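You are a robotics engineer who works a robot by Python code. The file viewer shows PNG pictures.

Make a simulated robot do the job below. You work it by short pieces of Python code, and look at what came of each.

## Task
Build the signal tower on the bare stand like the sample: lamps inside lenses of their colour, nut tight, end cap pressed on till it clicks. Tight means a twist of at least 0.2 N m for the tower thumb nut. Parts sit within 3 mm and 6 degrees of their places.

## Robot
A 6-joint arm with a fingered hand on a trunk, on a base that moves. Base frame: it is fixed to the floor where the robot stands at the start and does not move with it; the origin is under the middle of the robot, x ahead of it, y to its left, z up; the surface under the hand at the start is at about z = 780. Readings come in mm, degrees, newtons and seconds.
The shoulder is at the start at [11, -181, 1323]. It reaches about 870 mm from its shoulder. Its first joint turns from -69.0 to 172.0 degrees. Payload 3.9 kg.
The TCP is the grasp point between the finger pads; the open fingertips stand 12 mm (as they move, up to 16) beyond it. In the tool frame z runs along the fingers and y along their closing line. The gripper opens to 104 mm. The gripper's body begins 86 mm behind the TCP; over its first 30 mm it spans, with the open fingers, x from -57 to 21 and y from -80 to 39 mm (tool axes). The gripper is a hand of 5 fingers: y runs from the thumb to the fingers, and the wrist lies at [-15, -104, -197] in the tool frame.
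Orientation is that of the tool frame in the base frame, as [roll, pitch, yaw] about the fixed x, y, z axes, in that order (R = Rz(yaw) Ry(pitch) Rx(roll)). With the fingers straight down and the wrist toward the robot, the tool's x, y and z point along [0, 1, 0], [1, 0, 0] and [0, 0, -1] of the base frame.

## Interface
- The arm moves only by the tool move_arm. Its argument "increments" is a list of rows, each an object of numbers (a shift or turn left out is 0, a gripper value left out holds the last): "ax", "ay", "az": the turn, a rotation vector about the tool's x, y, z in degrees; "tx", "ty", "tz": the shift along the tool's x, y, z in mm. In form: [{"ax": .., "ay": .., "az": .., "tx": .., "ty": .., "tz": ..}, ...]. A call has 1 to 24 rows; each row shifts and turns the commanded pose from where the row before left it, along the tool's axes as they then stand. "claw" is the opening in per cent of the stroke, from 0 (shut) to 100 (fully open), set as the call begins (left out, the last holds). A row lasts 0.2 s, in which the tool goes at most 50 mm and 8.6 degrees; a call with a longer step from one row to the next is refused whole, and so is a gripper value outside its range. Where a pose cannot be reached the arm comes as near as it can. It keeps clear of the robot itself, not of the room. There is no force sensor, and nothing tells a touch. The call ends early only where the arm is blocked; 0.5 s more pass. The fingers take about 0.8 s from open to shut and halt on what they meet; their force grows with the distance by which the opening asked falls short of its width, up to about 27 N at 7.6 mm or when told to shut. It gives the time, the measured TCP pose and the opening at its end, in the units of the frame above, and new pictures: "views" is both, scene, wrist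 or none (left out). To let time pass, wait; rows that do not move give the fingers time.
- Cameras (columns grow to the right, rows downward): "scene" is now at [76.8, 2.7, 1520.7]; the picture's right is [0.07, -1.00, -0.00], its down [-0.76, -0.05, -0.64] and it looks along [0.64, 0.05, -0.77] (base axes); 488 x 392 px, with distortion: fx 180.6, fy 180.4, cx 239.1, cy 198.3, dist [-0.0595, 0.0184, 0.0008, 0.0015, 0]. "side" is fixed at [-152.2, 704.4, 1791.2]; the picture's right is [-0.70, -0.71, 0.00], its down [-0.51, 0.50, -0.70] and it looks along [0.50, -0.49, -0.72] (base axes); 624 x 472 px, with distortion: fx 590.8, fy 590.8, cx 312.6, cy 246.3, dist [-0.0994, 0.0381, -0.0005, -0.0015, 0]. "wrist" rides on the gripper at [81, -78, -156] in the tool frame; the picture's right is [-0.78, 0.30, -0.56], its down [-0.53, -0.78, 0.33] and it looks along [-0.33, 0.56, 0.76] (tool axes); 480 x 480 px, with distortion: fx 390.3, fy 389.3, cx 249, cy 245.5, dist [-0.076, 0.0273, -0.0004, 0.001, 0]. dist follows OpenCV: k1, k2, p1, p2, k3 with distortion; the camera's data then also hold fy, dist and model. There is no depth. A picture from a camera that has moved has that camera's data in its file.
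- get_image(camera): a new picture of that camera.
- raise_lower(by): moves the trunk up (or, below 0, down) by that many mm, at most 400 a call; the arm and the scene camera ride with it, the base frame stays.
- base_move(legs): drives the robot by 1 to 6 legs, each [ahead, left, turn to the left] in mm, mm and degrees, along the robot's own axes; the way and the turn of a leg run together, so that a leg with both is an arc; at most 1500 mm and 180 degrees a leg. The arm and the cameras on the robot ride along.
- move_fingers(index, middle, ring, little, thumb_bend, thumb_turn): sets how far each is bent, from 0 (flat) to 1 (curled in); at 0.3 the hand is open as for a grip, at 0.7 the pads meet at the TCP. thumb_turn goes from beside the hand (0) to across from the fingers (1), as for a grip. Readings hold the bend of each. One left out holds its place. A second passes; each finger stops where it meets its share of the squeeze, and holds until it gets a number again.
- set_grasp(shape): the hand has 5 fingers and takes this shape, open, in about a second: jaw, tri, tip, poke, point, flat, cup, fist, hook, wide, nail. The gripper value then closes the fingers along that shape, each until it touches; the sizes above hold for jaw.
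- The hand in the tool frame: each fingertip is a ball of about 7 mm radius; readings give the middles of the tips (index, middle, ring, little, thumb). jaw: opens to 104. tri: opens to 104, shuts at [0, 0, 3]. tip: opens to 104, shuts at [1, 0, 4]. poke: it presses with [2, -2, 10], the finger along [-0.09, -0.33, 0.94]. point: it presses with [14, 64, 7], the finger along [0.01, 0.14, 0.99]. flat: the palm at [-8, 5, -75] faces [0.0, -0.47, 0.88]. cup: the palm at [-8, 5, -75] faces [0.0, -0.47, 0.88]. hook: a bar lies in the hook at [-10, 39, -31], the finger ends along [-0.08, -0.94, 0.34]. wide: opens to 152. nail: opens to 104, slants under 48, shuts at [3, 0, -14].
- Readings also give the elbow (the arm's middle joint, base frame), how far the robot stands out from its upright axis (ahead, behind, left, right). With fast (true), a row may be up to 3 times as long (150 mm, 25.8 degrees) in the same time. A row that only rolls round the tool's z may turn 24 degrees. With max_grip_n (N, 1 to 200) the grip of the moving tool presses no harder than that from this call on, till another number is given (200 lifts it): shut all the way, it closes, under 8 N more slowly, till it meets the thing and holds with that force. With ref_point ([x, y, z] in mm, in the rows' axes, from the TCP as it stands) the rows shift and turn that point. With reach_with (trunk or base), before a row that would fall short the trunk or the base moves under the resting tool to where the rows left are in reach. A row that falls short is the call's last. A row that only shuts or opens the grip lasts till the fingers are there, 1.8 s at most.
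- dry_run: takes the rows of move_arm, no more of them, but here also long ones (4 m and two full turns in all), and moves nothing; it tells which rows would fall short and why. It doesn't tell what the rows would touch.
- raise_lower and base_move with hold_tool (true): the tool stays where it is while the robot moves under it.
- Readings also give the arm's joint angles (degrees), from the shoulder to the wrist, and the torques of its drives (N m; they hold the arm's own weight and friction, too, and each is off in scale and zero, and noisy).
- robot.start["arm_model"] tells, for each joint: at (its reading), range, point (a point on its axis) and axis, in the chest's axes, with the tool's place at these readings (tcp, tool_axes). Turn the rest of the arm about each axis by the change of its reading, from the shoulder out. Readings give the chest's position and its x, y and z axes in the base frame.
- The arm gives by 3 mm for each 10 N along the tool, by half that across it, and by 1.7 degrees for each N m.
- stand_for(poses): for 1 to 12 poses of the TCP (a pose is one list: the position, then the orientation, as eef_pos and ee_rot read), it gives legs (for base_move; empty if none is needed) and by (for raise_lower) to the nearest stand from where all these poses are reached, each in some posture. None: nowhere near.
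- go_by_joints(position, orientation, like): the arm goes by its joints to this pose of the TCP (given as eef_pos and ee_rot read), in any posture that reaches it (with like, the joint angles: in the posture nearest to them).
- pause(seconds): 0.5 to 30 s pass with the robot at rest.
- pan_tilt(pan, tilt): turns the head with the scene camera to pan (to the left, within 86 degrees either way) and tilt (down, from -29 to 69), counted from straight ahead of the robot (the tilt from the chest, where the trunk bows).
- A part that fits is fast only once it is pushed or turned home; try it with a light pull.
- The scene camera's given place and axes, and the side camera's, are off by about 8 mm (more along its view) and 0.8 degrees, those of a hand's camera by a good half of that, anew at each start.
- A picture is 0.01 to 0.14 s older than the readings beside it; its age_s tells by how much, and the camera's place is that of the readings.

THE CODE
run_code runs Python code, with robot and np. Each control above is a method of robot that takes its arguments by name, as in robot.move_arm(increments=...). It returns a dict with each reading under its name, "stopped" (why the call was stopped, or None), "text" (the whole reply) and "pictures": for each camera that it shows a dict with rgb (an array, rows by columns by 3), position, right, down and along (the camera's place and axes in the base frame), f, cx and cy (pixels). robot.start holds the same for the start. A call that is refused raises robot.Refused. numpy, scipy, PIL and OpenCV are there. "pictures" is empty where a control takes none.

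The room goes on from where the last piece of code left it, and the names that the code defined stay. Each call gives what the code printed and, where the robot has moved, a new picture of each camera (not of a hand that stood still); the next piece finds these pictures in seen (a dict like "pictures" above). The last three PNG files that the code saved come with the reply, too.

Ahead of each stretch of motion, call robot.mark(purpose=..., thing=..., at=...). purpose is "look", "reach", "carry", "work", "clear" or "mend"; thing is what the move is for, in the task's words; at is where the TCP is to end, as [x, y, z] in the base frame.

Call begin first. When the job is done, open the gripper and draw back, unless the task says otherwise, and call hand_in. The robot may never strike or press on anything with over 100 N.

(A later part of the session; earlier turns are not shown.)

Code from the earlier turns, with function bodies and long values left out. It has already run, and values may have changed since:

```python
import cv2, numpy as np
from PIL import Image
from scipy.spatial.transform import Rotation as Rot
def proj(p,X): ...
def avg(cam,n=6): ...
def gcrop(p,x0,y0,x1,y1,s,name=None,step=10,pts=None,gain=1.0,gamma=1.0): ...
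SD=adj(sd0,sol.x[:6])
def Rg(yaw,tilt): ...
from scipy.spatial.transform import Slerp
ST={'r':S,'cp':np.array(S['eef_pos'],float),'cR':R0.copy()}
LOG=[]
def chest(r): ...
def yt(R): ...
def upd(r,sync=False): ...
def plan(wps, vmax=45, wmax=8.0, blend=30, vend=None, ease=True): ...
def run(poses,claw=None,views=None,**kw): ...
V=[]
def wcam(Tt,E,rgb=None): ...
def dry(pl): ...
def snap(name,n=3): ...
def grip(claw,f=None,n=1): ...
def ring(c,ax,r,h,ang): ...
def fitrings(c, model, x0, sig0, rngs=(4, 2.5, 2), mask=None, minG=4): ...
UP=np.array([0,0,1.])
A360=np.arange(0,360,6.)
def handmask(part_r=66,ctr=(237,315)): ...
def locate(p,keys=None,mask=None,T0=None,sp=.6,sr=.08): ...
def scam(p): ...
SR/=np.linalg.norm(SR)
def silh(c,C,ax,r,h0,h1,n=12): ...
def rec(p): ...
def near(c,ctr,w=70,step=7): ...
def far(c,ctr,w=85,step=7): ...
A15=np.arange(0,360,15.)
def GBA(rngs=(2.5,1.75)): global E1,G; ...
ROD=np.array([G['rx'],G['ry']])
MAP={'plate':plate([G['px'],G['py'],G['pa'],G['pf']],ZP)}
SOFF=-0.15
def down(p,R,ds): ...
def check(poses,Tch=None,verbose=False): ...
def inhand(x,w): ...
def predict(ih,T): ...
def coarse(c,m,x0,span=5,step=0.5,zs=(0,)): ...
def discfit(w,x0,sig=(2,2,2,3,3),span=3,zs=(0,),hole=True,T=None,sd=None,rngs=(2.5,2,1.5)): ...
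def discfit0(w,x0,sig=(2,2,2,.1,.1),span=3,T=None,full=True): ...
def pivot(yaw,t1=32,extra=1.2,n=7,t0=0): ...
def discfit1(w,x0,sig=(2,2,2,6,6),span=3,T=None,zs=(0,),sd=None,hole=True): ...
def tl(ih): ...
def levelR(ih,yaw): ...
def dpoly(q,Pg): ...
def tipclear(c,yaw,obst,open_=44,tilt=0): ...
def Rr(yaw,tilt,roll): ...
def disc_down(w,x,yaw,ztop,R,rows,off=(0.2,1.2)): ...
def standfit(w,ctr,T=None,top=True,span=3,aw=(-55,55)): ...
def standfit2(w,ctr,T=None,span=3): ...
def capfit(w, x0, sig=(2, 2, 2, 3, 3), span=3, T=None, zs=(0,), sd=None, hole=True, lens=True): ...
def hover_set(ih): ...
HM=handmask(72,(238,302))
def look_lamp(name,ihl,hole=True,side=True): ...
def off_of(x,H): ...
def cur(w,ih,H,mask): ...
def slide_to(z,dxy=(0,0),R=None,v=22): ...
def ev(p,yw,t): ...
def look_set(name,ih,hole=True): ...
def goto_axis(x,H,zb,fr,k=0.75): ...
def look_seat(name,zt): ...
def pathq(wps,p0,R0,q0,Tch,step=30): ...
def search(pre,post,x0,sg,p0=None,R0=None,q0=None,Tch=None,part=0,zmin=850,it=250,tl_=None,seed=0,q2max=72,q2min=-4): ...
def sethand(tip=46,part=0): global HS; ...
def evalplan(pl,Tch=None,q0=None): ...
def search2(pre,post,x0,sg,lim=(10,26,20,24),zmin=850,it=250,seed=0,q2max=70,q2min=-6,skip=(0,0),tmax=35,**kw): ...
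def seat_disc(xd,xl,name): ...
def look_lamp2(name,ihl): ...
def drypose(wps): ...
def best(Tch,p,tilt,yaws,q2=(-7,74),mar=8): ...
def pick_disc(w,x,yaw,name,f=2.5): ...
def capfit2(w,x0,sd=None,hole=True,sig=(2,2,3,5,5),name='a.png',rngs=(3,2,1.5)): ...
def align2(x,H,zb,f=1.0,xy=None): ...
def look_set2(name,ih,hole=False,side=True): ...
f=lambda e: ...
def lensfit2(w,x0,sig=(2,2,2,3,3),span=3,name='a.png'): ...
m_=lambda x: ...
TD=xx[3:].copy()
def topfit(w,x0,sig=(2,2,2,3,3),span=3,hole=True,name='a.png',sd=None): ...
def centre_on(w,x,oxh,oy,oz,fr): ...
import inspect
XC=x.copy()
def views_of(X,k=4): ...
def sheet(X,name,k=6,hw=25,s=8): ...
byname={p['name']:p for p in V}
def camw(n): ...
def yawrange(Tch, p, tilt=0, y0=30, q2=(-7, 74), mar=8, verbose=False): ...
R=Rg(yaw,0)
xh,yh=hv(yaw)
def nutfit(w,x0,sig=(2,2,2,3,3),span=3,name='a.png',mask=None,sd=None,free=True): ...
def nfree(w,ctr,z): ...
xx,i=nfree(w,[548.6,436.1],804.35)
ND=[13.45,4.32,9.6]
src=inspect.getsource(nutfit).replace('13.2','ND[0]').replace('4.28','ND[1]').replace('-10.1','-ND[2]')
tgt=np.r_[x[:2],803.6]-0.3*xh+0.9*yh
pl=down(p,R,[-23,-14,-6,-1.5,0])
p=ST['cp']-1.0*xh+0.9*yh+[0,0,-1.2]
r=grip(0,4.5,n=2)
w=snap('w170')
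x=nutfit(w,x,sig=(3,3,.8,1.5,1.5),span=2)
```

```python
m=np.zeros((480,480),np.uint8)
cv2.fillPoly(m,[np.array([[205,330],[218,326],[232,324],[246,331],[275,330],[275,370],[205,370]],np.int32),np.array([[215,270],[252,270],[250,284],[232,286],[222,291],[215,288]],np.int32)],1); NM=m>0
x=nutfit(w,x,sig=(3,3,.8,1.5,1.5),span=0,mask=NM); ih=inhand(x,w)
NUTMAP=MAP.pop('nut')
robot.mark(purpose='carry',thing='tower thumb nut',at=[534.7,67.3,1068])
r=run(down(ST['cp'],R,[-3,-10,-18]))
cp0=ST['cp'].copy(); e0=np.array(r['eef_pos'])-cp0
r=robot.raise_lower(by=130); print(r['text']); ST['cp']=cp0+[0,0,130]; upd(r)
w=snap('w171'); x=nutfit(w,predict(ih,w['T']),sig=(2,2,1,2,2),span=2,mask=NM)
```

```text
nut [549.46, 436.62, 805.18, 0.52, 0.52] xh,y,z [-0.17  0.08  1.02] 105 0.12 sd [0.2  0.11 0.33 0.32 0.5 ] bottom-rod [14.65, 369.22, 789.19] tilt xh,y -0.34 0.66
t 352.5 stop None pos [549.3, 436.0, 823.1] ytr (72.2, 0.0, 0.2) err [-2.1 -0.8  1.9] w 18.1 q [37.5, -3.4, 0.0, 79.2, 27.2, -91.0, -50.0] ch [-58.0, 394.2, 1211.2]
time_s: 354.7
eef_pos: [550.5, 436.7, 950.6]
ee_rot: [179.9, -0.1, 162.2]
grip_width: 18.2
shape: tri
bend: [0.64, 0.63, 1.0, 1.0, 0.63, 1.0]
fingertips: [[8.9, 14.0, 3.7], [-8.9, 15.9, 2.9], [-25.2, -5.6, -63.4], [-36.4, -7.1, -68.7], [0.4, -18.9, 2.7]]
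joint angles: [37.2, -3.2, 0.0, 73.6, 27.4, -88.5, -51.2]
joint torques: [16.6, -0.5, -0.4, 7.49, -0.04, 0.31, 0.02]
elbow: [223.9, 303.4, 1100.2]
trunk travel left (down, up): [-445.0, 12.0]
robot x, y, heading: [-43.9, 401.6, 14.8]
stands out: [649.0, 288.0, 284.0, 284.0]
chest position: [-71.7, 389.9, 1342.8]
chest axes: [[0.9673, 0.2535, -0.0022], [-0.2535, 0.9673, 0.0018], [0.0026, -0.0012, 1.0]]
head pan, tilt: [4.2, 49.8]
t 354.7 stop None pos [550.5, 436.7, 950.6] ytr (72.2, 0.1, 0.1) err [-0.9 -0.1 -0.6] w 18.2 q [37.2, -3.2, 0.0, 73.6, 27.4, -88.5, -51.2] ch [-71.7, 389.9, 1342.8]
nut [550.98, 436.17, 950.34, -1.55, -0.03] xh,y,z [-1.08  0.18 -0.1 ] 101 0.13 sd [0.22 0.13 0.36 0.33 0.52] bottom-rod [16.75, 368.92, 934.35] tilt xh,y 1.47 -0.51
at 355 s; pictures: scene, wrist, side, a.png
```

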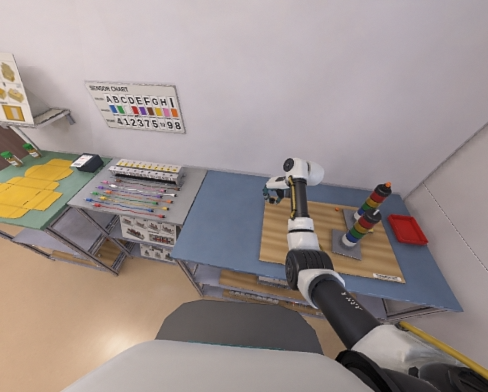

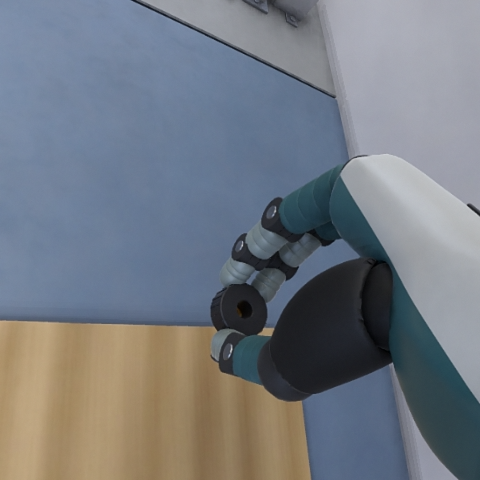

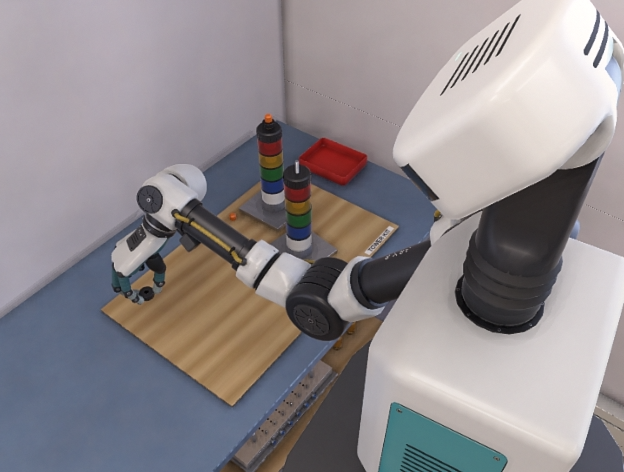

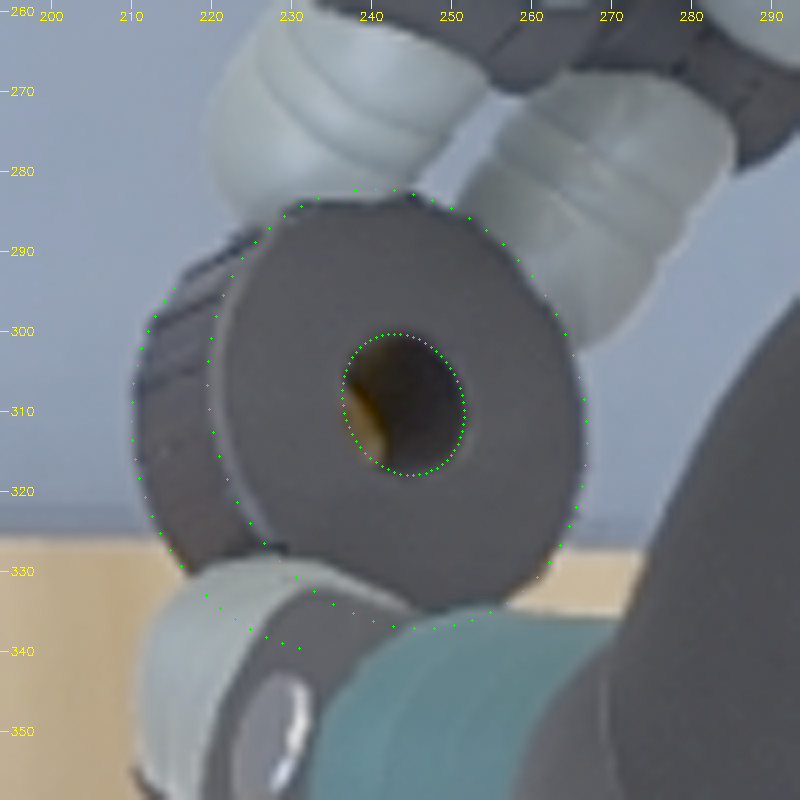

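```python
ih=inhand(x,w); Tch=chest(ST['r']); sethand(20,0)
print([yawrange(Tch,np.r_[ROD,z]) for z in (1042,1070,1090)])
R=Rg(72,0)
wps=[([548,330,1030],R),([538,140,1092],R),(np.r_[ROD,1090]+[0,8,0],R),(np.r_[ROD,1079],R,25)]
pl=plan(wps); o=check(pl); print(o.round()[:,2:4].T); dry(pl)
assert o[:,1].min()>5 and o[:,3].min()>15
r=run(pl); print(r['fingertips'])
w=snap('w172'); sd=avg('side'); Image.fromarray(w['rgb']).resize((960,960),Image.BICUBIC).save('b.png')
locate(w,mask=HM); rec(w); x=nutfit(w,predict(ih,w['TL']),sig=(2,2,1,2,2),span=2,mask=NM,sd=sd)
```

```text
[[np.float64(-60.0), np.float64(82.5)], [np.float64(-52.5), np.float64(82.5)], [np.float64(-45.0), np.float64(75.0)]]
rows 11 ikerr 0.0 margin/rod/tower/sample/armz [  13.   17.   39.  102. 1026.] q2 -3.0 51.0 dqmax 7.0 qend [ 35.  51.   0.  77.  80. -99. -57.]
[[201. 184. 170. 161. 152. 127.  96.  64.  32.  20.  17.]
 [191. 180. 173. 171. 148. 119.  86.  62.  52.  48.  39.]]
t 357.3 stop None pos [534.7, 68.1, 1078.6] ytr (72.2, 0.0, 0.1) err [ 0.   0.8 -0.4] w 18.2 q [34.7, 50.9, 0.0, 79.2, 79.9, -99.2, -55.8] ch [-70.5, 386.4, 1341.2]
[[8.9, 14.0, 3.7], [-8.9, 15.9, 2.9], [-25.2, -5.6, -63.4], [-36.4, -7.1, -68.7], [-0.5, -19.5, 3.1]]
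locate [-0.87 -0.26  0.13 -0.08  0.    0.01] n 115 med 0.09 sd [0.33 0.17 0.27] -> [ 535.07   68.42 1078.77]
bias [ 534.7   67.3 1079. ] [ 0.41  1.16 -0.23] rot [0.15 0.   0.2 ] [11.54, 11.61, -0.02, 4.75, 0.01, 0.38, 0.05]
nut [535.68, 67.85, 1079.68, -0.94, 0.86] xh,y,z [-0.75 -0.35  0.92] 101 0.14 sd [0.34 0.18 0.53 0.44 0.54] bottom-rod [1.28, 0.36, 1063.69] tilt xh,y 1.16 0.53
at 357 s; pictures: scene, wrist, side, b.png, a.png
```

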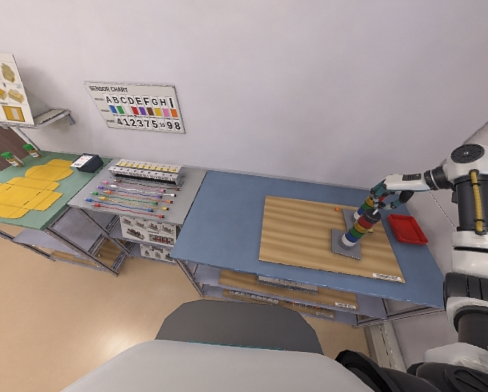

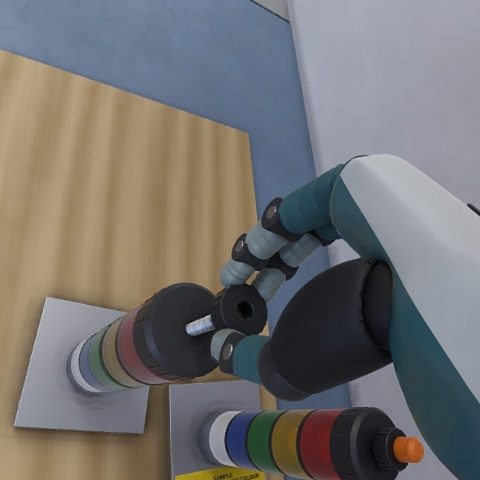

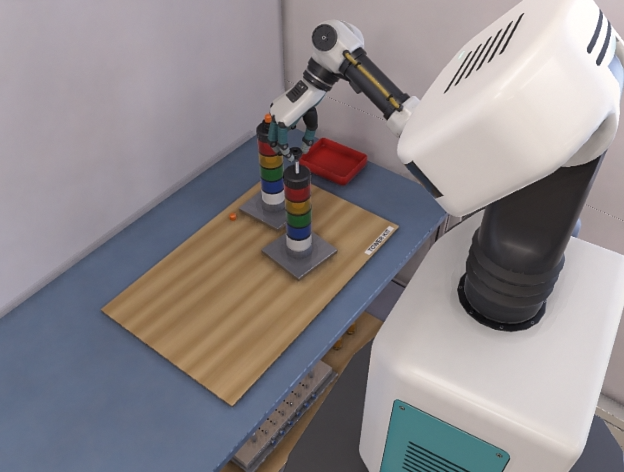

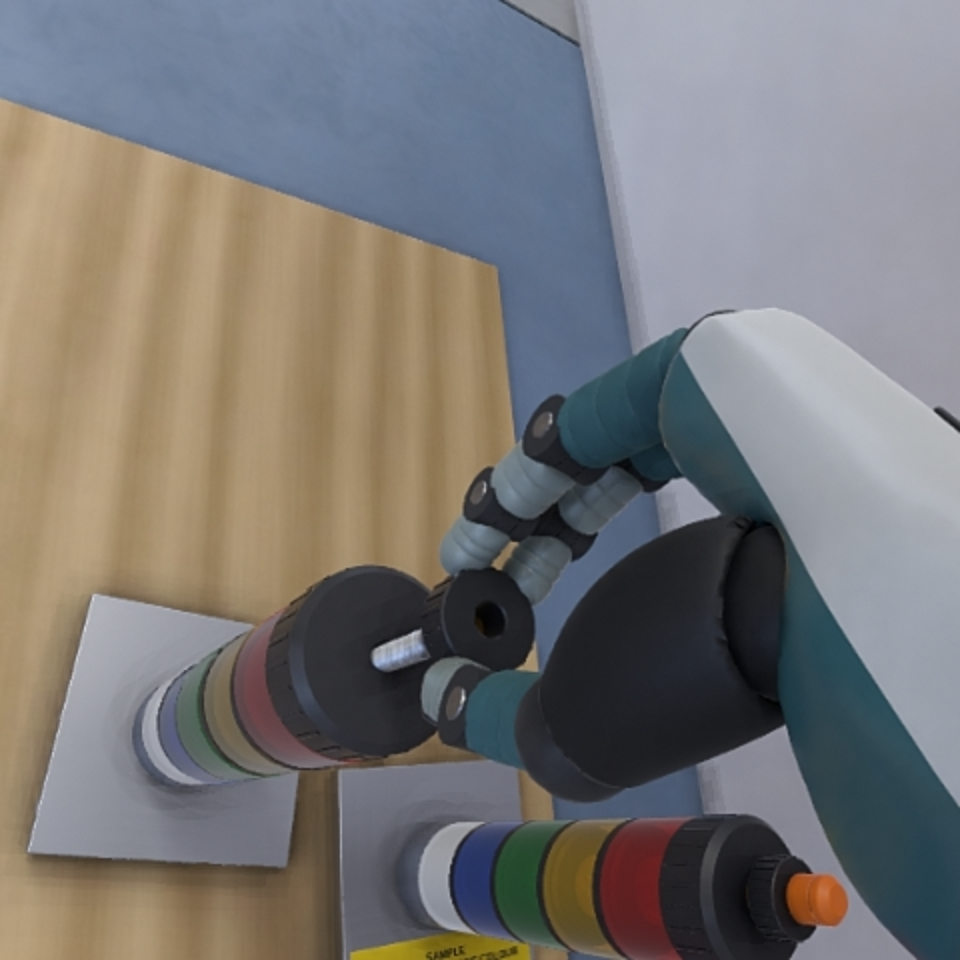

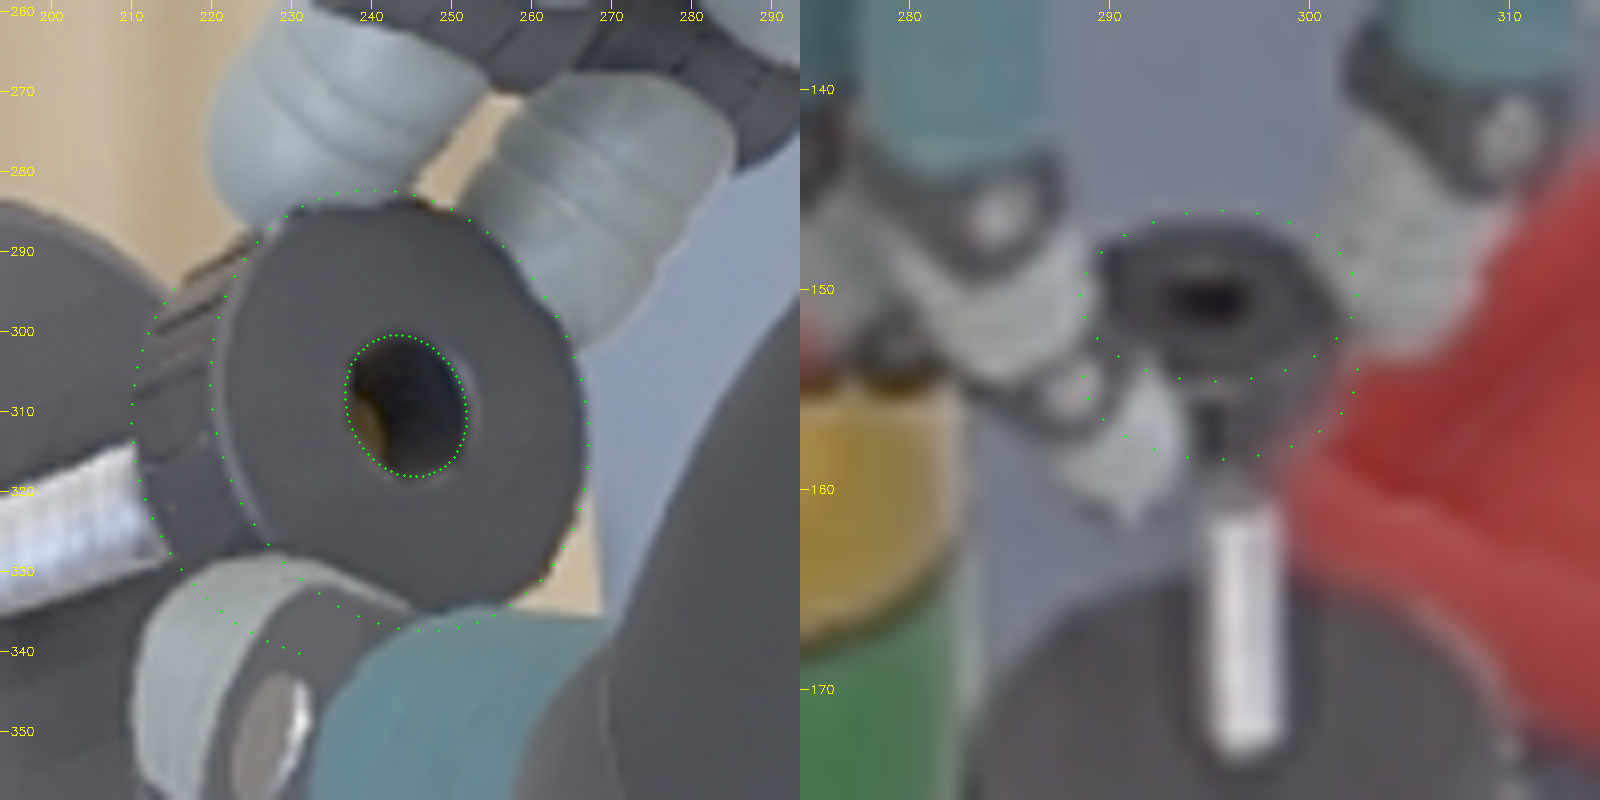

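```python
ih=inhand(x,w); xn=x.copy()
c=wcam(w['TL'],E1,w['rgb'])
def coverm(c,ctr):
    An=near(c,ctr,65,5); Af=far(c,ctr,100,5); A_=near(c,ctr,110,5)
    return lambda x:[ring(x[:3],UP,TD[0],0,A_),ring(x[:3],UP,27.95,-TD[1],near(c,ctr,90,5)),ring(x[:3],UP,TD[3],-TD[2],An),ring(x[:3],UP,TD[0],0,Af)]
xc,i=fitrings(c,coverm(c,XC[:3]),XC[:3],[2,2,2],mask=handmask(30,(240,310))); print('own cover',xc.round(2),i['n'],i['med'],i['sd'].round(2))
im1=gcrop(w,110,270,250,410,6,pts=i['fit'],gamma=.55)
S0=np.array([688.5,6.7,1027.3]); cm=coverm(c,S0)
def ms(x):
    C=x[:3]; N=C+[0,0,x[3]]; K=C+[0,0,x[4]]
    return cm(x)[:3]+[ring(N,UP,ND[0],0,near(c,C,100,10)),ring(N,UP,ND[0],-ND[2],near(c,C,70,10)),ring(K,UP,7.85,-15,near(c,C,70,10)),ring(K,UP,7.85,-3.3,near(c,C,100,10)),ring(K,UP,5.1,0,A15)]+[ring(np.r_[C[:2],z],UP,27.6,0,near(c,C,50,10)) for z in x[5]+np.array([0.])]
x0=coarse(c,lambda x:cm(x)[:3],S0,span=4,zs=(0,))
xs,i=fitrings(c,ms,[*x0,16,32.5,970],[2,2,2,2,3,3]); print('sample',xs.round(2),i['n'],i['med'],i['sd'].round(2))
im2=gcrop(w,300,395,440,480,6,pts=i['fit'],gamma=.55)
Image.fromarray(np.vstack([im1,im2])).save('a.png'); gcrop(w,350,410,430,480,12,name='b.png',gamma=.55);
```

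```text
own cover [ 533.72   67.81 1028.62] 91 0.14525124542251752 [0.14 0.12 0.46]
sample [ 690.31    5.05 1028.54   15.23   32.5   967.99] 176 0.12838425798935688 [0.52 0.04 0.5  0.12 0.14 0.63]
at 357 s; pictures: a.png, b.png
```

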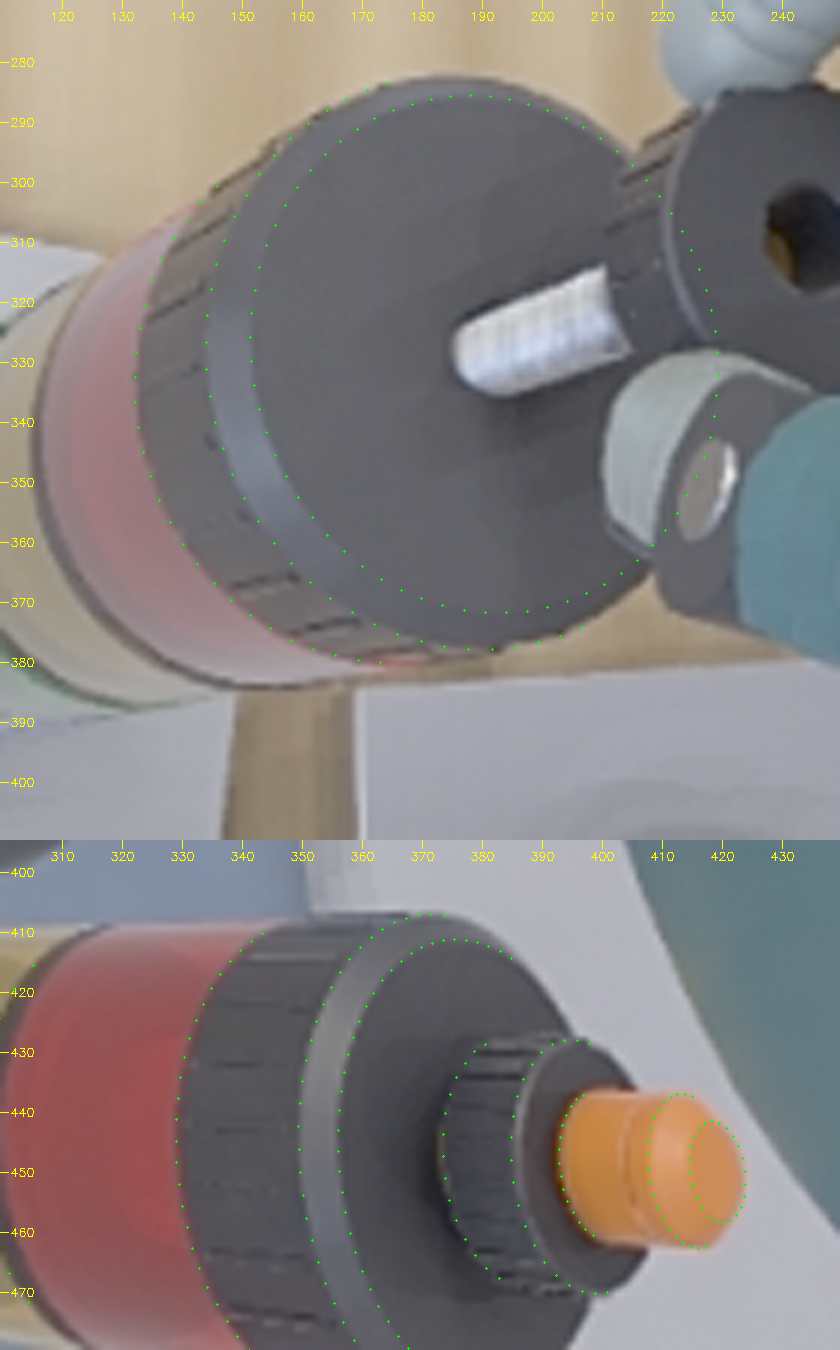

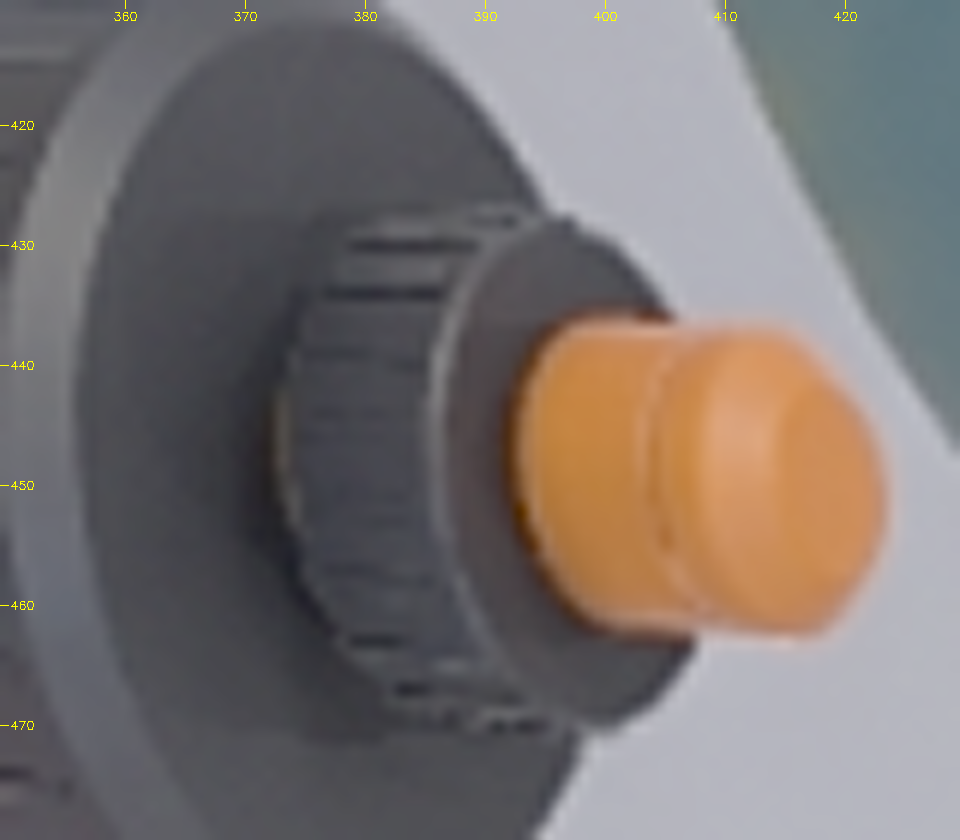

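```python
x=xn
p,Rn=align2(x,16,1057.3,f=0.7); print(p,yt(Rn))
r=run(down(p,Rn,[-2.5,0]))
w=snap('w173'); sd=avg('side',8)
locate(w,mask=HM); rec(w); x=nutfit(w,predict(ih,w['TL']),sig=(2,2,1,2,2),span=2,mask=NM,sd=sd)
def rodfit(w,z0=1030,z1=1044,mask=None):
    c=wcam(w['TL'],E1,w['rgb']); 
    def m(x): return silh(c,np.r_[x[:2],0],UP,x[2],z0,z1,14) if False else [np.linspace(np.r_[x[:2],z0]+s*x[2]*t,np.r_[x[:2],z1]+s*x[2]*t,14) for s in(-1,1)]
    d=np.r_[ROD,1040]-c['position']; t=np.cross(UP,d); t/=np.linalg.norm(t)
    xr,i=fitrings(c,m,[*ROD,3.9],[1,1,.5],mask=mask); print('rod lateral',((xr[:2]-ROD)@t[:2]).round(2),'t',t.round(2),'r',xr[2].round(2),i['n']); return xr
rodfit(w,1030,1040)
xc,i=fitrings(wcam(w['TL'],E1,w['rgb']),lambda x:coverm(wcam(w['TL'],E1,w['rgb']),XC[:3])(x)[:3],XC[:3],[2,2,.3],mask=handmask(30,(240,310))); print('own cover',xc.round(2),i['n'],i['med'],i['sd'].round(2))
```

```text
[ 533.55693431   66.74034716 1072.62065265] (72.0, 0.81, 0.37)
t 358.2 stop None pos [534.0, 68.0, 1073.2] ytr (72.1, 0.8, 0.0) err [0.4 1.3 0.6] w 18.5 q [34.7, 50.5, 0.0, 78.3, 79.6, -99.4, -56.2] ch [-70.7, 386.5, 1341.2]
locate [-0.44  0.51 -0.29 -0.09 -0.05 -0.03] n 118 med 0.10 sd [0.34 0.17 0.27] -> [ 534.19   68.05 1073.41]
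bias [ 533.6   66.7 1072.6] [0.64 1.31 0.79] rot [-0.32  0.04  0.19] [12.32, 11.37, -0.61, 4.52, -0.08, 0.25, -0.06]
nut [535.27, 67.95, 1073.96, 2.41, 1.86] xh,y,z [-1.06  0.24  0.55] 99 0.1 sd [0.26 0.15 0.42 0.34 0.48] bottom-rod [-0.06, 0.17, 1057.99] tilt xh,y -1.72 2.51
rod lateral -0.08 t [-0.48  0.88  0.  ] r 4.01 28
own cover [ 534.09   67.87 1027.85] 79 0.11877472323612312 [0.17 0.14 0.54]
at 358 s; pictures: scene, wrist, side, a.png
```

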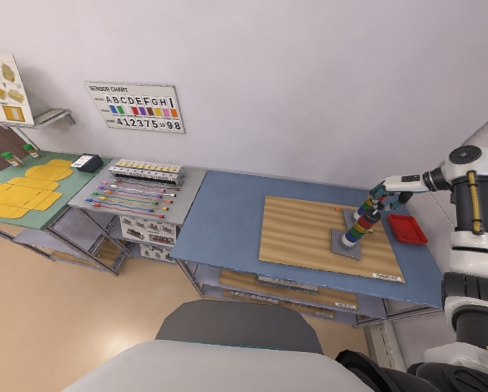

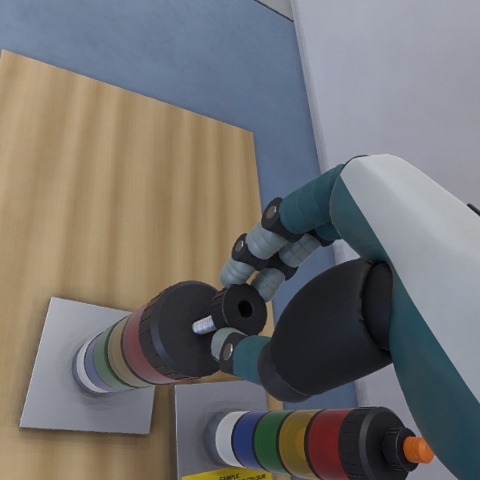

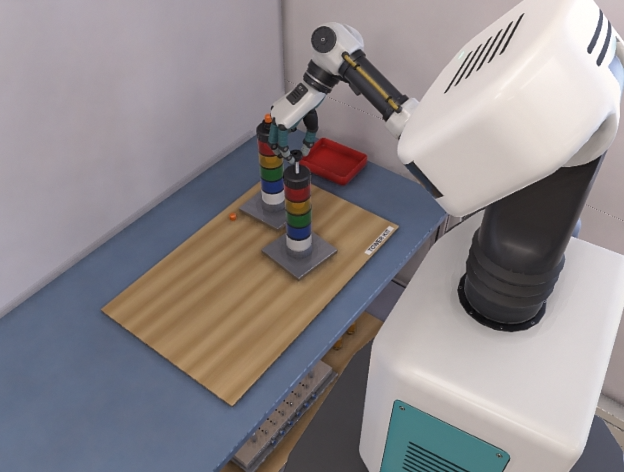

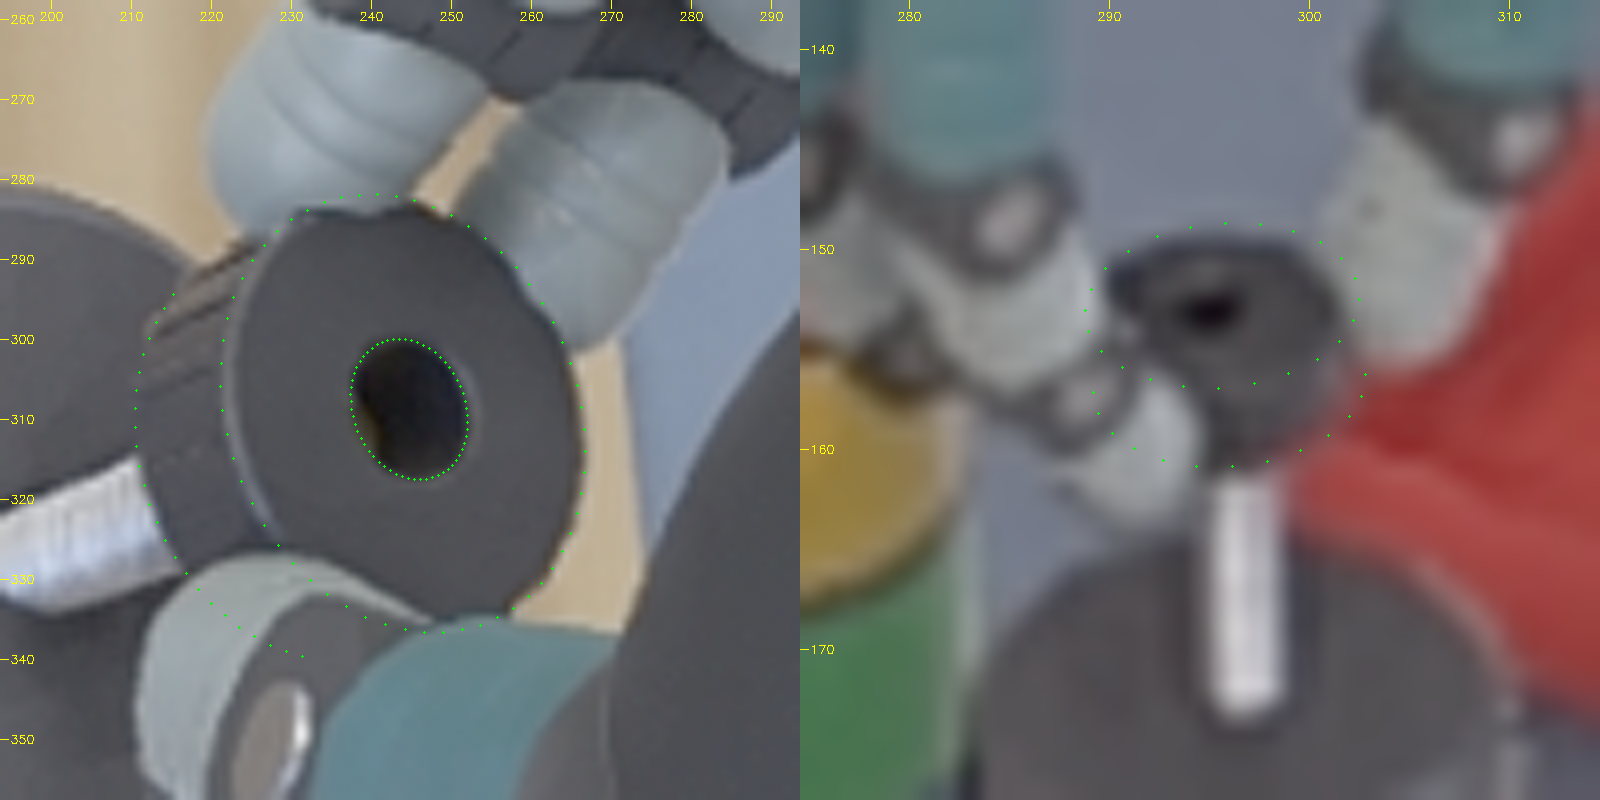

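```python
cs=scam(sd)
for z in (1027.4,1054.8,1070.8,1074): print(z,proj(cs,np.r_[ROD,z]+SOFF*SR-.55*np.array(SD['down'])).round(2),proj(cs,np.r_[ROD,z]).round(2))
print(SOFF,SR)
p167=byname['w167']; c=wcam(p167['TL'],E1,p167['rgb'])
for n in ('w163','w164','w165','w166','w167'):
    p_=[p for p in V if p['name']==n][0]; c=wcam(p_['TL'],E1,p_['rgb'])
    m=lambda x:[ring(x[:3],UP,x[3],0,A15)]
    x0=coarse(c,m,[*ROD,1054.8,3.1],span=1,zs=(0,)) 
    xr,i=fitrings(c,m,[*ROD,1054.8,3.1],[.05,.05,3,.5]); print(n,xr.round(2),i['n'])
gcrop(p167,270,270,310,310,20,name='a.png',pts=i['fit']);
print([(l['joint torques'],l['fingertips'][0],l['fingertips'][1],l['fingertips'][4]) for l in LOG[-3:]])
```

```text
1027.4 [[296.6  171.35]] [[296.67 171.62]]
1054.8 [[296.3  160.51]] [[296.37 160.79]]
1070.8 [[296.12 154.03]] [[296.19 154.31]]
1074 [[296.08 152.72]] [[296.15 152.99]]
-0.15 [-0.70398145 -0.71021836  0.        ]
w163 [ 534.66   66.89 1055.14    2.96] 24
w164 [ 534.66   66.75 1054.19    3.69] 20
w165 [ 534.66   66.65 1053.97    3.74] 20
w166 [ 534.66   66.71 1055.12    2.97] 22
w167 [ 534.66   66.68 1054.97    2.96] 23
[([16.6, -0.5, -0.4, 7.49, -0.04, 0.31, 0.02], [8.9, 14.0, 3.7], [-8.9, 15.9, 2.9], [0.4, -18.9, 2.7]), ([11.54, 11.61, -0.02, 4.75, 0.01, 0.38, 0.05], [8.9, 14.0, 3.7], [-8.9, 15.9, 2.9], [-0.5, -19.5, 3.1]), ([12.32, 11.37, -0.61, 4.52, -0.08, 0.25, -0.06], [8.9, 14.0, 3.7], [-9.0, 17.3, 4.1], [-0.1, -19.3, 4.2])]
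at 358 s; pictures: a.png
```

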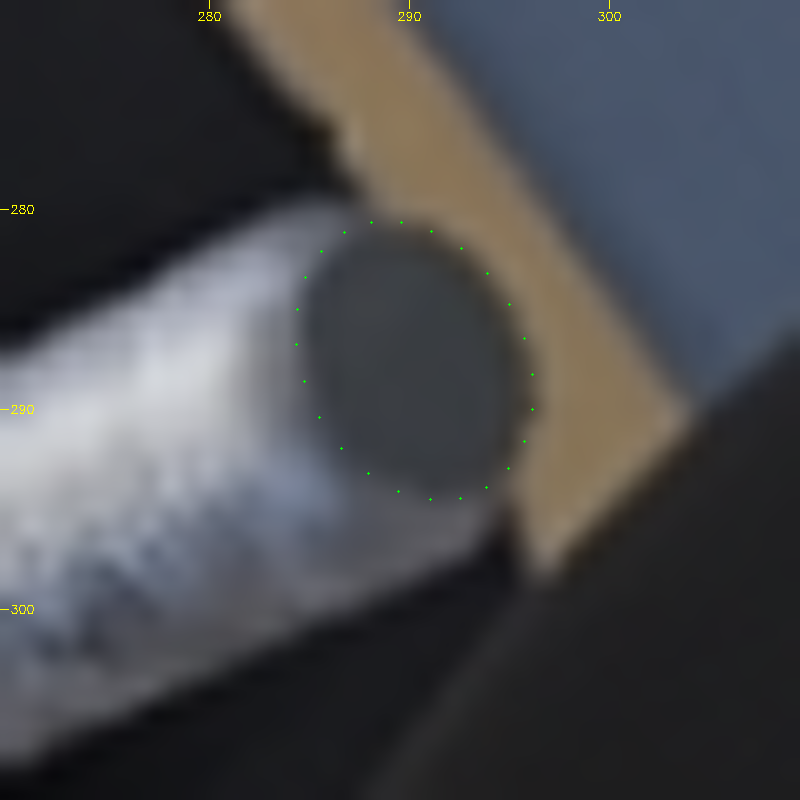

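```python
ih=inhand(x,w)
p=ST['cp']+[-0.45,-0.65,-4.2]; Rn=Rg(72,0.2)
r=run(down(p,Rn,[-3,-1.3,0])); print(r['fingertips'],r['joint torques'])
w=snap('w174'); sd=avg('side',8)
locate(w,mask=HM); rec(w); x=nutfit(w,predict(ih,w['TL']),sig=(2,2,1,3,3),span=2,mask=NM,sd=sd)
```

```text
t 359.3 stop None pos [533.7, 67.9, 1069.5] ytr (72.1, 0.2, -0.1) err [0.6 1.8 1.1] w 18.6 q [33.6, 50.8, 0.0, 78.9, 79.8, -98.3, -56.6] ch [-70.8, 386.5, 1341.2]
[[8.9, 14.0, 3.7], [-9.0, 17.3, 4.1], [-25.2, -5.6, -63.4], [-36.4, -7.1, -68.7], [-0.1, -19.3, 4.2]] [11.4, 11.43, -0.42, 5.29, -0.02, 0.4, 0.04]
locate [-0.79 -0.25  0.1  -0.04 -0.04  0.01] n 121 med 0.09 sd [0.34 0.15 0.24] -> [ 533.82   67.2  1068.97]
bias [ 533.1   66.1 1068.4] [0.72 1.11 0.55] rot [-0.08  0.01  0.16] [11.4, 11.43, -0.42, 5.29, -0.02, 0.4, 0.04]
nut [535.28, 67.28, 1068.95, 1.72, 2.29] xh,y,z [-1.37  0.52 -0.02] 97 0.12 sd [0.28 0.15 0.45 0.37 0.52] bottom-rod [0.14, -0.62, 1052.97] tilt xh,y -0.94 2.7
at 359 s; pictures: scene, wrist, side, a.png
```

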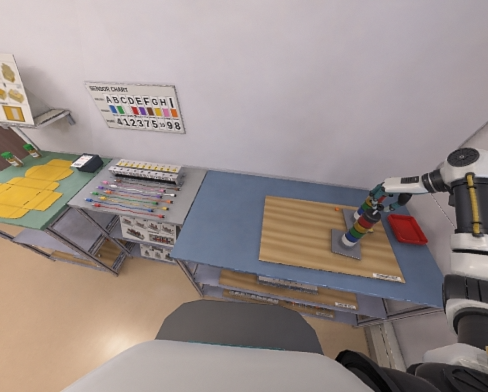

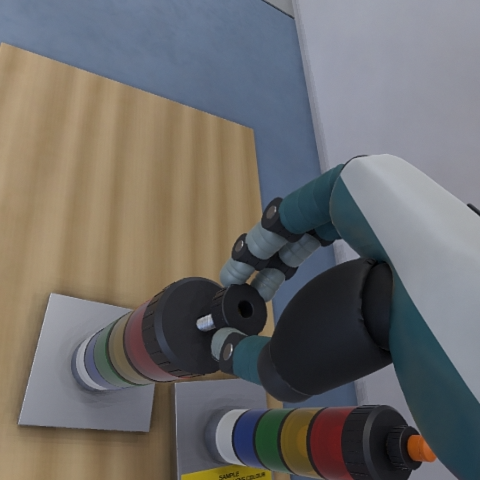

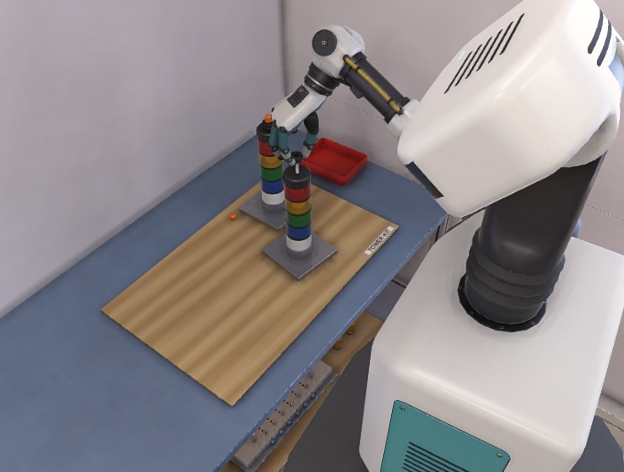

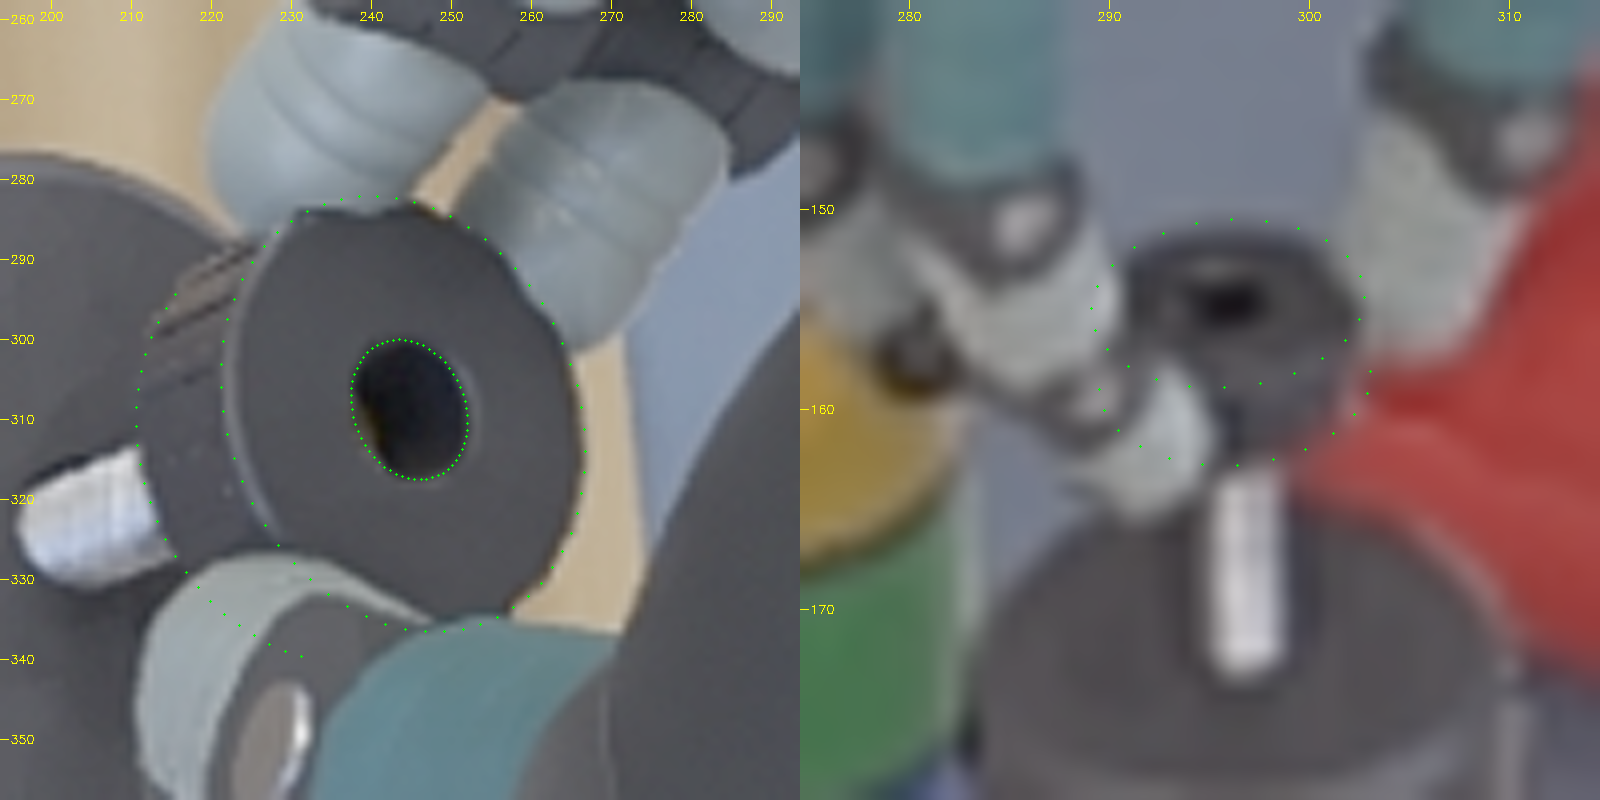

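```python
ih=inhand(x,w)
p,Rn=align2(x,16,1049.5,f=0.85,xy=ROD+[0,-0.3]); print(p,yt(Rn))
Rm=Slerp([0,1],Rot.from_matrix([ST['cR'],Rn]))([.6,1,1]).as_matrix(); p0=ST['cp'].copy()
r=run([(np.r_[p0[:2]+f*(p[:2]-p0[:2]),p0[2]+g*(p[2]-p0[2])],Rk) for f,g,Rk in zip((.6,1,1),(.2,.6,1),Rm)]); print(r['fingertips'],r['joint torques'])
w=snap('w175'); sd=avg('side',8)
locate(w,mask=HM); rec(w); x=nutfit(w,predict(ih,w['TL']),sig=(2,2,1,3,3),span=2,mask=NM,sd=sd)
```

```text
[ 532.56950731   65.88287261 1064.87943485] (72.02, -0.59, 2.3)
t 360.2 stop None pos [532.5, 65.5, 1066.9] ytr (72.21, -0.3, 1.9) err [-0.1 -0.4  2. ] w 18.7 q [32.2, 52.2, 0.0, 78.8, 82.8, -95.9, -57.6] ch [-70.8, 386.5, 1341.2]
[[8.9, 14.0, 3.7], [-9.0, 17.3, 4.1], [-25.2, -5.6, -63.4], [-36.4, -7.1, -68.7], [-0.1, -19.3, 4.2]] [11.61, 12.76, -0.21, 4.48, -0.12, 0.52, -0.1]
locate [-0.48  0.6   0.79 -0.05 -0.07 -0.05] n 117 med 0.10 sd [0.37 0.17 0.27] -> [ 533.52   66.08 1067.15]
bias [ 532.6   65.9 1064.9] [0.95 0.19 2.27] rot [-0.27  0.35  0.21] [11.61, 12.76, -0.21, 4.48, -0.12, 0.52, -0.1]
nut [534.68, 66.11, 1067.62, 2.09, -0.12] xh,y,z [-1.1   0.38  0.46] 100 0.1 sd [0.27 0.15 0.41 0.34 0.47] bottom-rod [-0.56, -1.12, 1051.63] tilt xh,y -2.03 0.53
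at 360 s; pictures: scene, wrist, side, a.png
```

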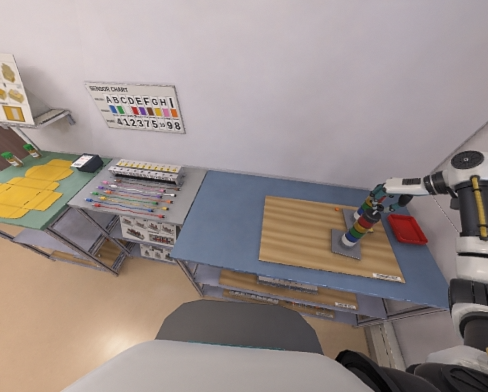

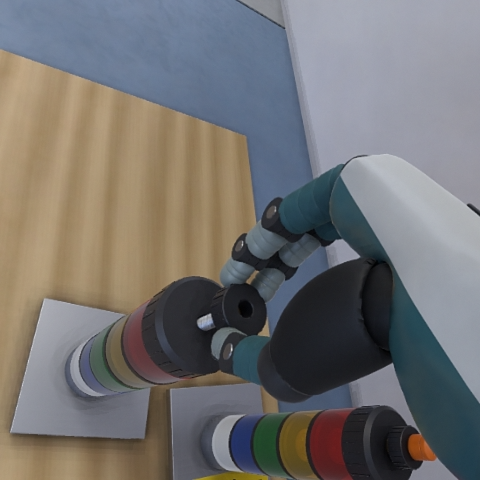

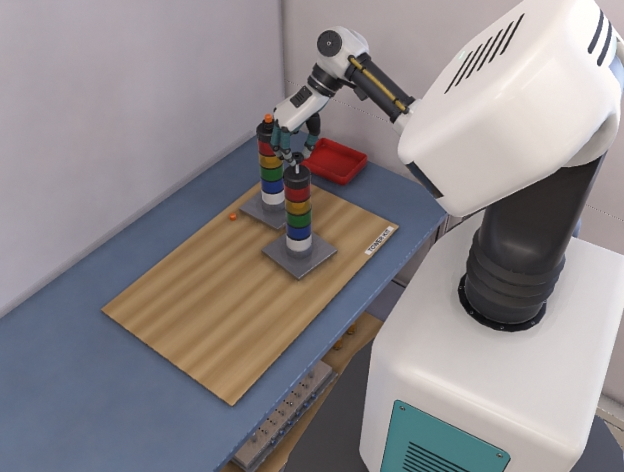

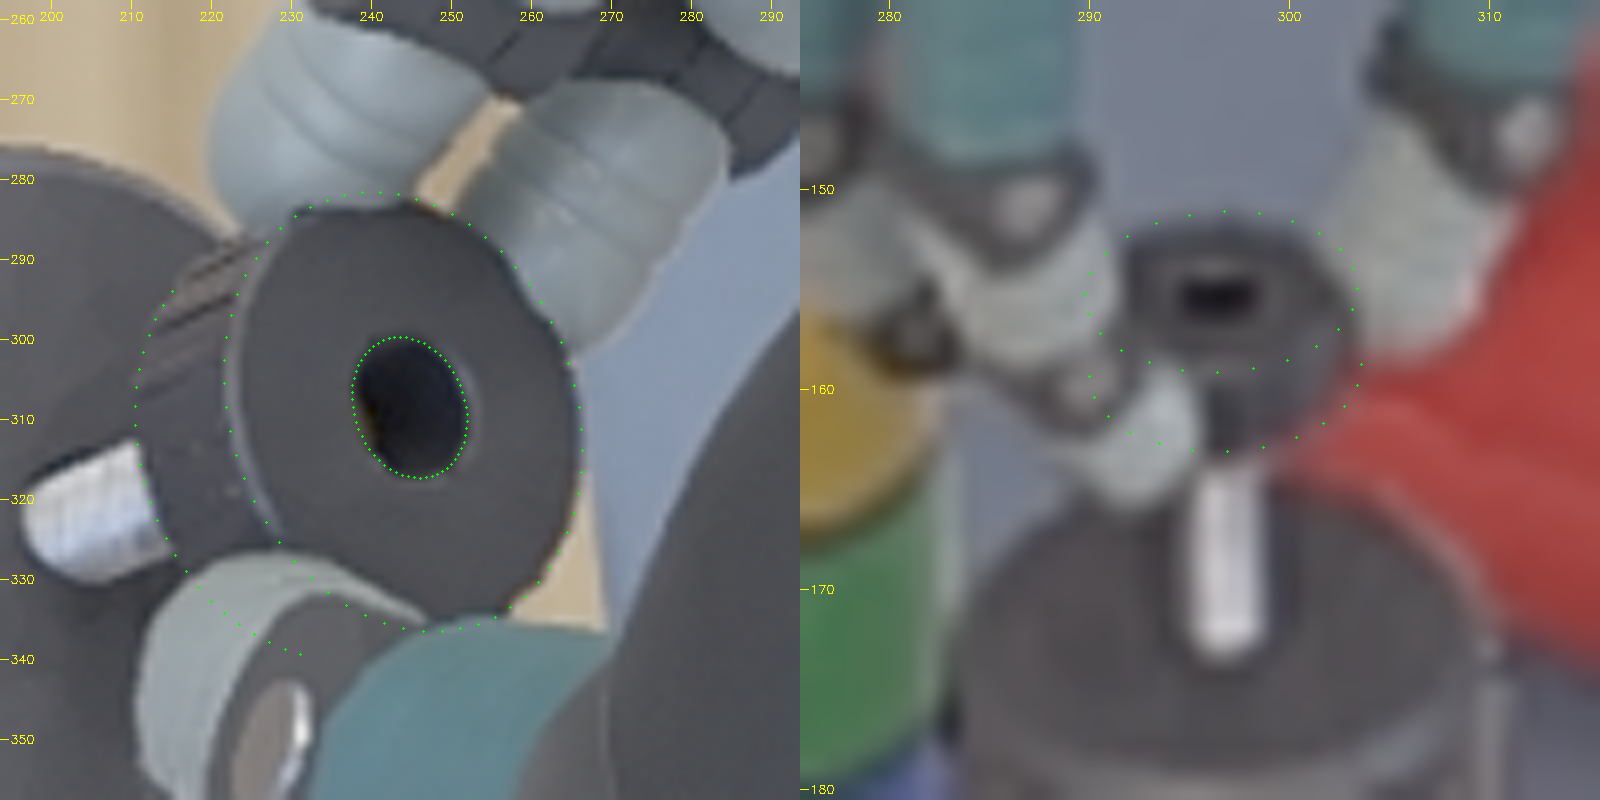

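```python
ih=inhand(x,w)
p=ST['cp']+[0.15,0.6,-6]; Rn=Rot.from_rotvec(np.radians(-1.0)*np.array([0,1,0])).as_matrix()@ST['cR']
r=run(down(p,Rn,[-4.5,-2,0])); print(r['fingertips'],r['joint torques'])
w=snap('w176'); sd=avg('side',8)
locate(w,mask=HM); rec(w); x=nutfit(w,predict(ih,w['TL']),sig=(2,2,1,3,3),span=2,mask=NM,sd=sd)
```

```text
t 361.2 stop None pos [533.2, 67.3, 1059.9] ytr (72.17, -1.6, 2.5) err [0.5 0.8 1. ] w 19.4 q [29.9, 53.0, 0.0, 80.1, 83.8, -93.2, -58.4] ch [-70.9, 386.6, 1341.2]
[[8.9, 14.0, 3.7], [-9.2, 17.4, 2.3], [-25.2, -5.6, -63.4], [-36.4, -7.1, -68.7], [-0.1, -19.3, 4.2]] [11.18, 12.8, -0.69, 3.96, -0.14, 0.48, -0.09]
locate [-0.17 -0.26 -0.3   0.02 -0.02 -0.02] n 117 med 0.09 sd [0.27 0.15 0.23] -> [ 533.25   66.63 1060.34]
bias [ 532.7   66.5 1058.9] [0.53 0.14 1.46] rot [-0.19  0.03  0.22] [11.18, 12.8, -0.69, 3.96, -0.14, 0.48, -0.09]
nut [534.39, 66.49, 1060.84, -1.83, -0.9] xh,y,z [-1.13  0.22  0.51] 92 0.12 sd [0.28 0.16 0.4  0.35 0.53] bottom-rod [0.24, -0.52, 1044.85] tilt xh,y 1.47 -1.42
at 361 s; pictures: scene, wrist, side, a.png
```

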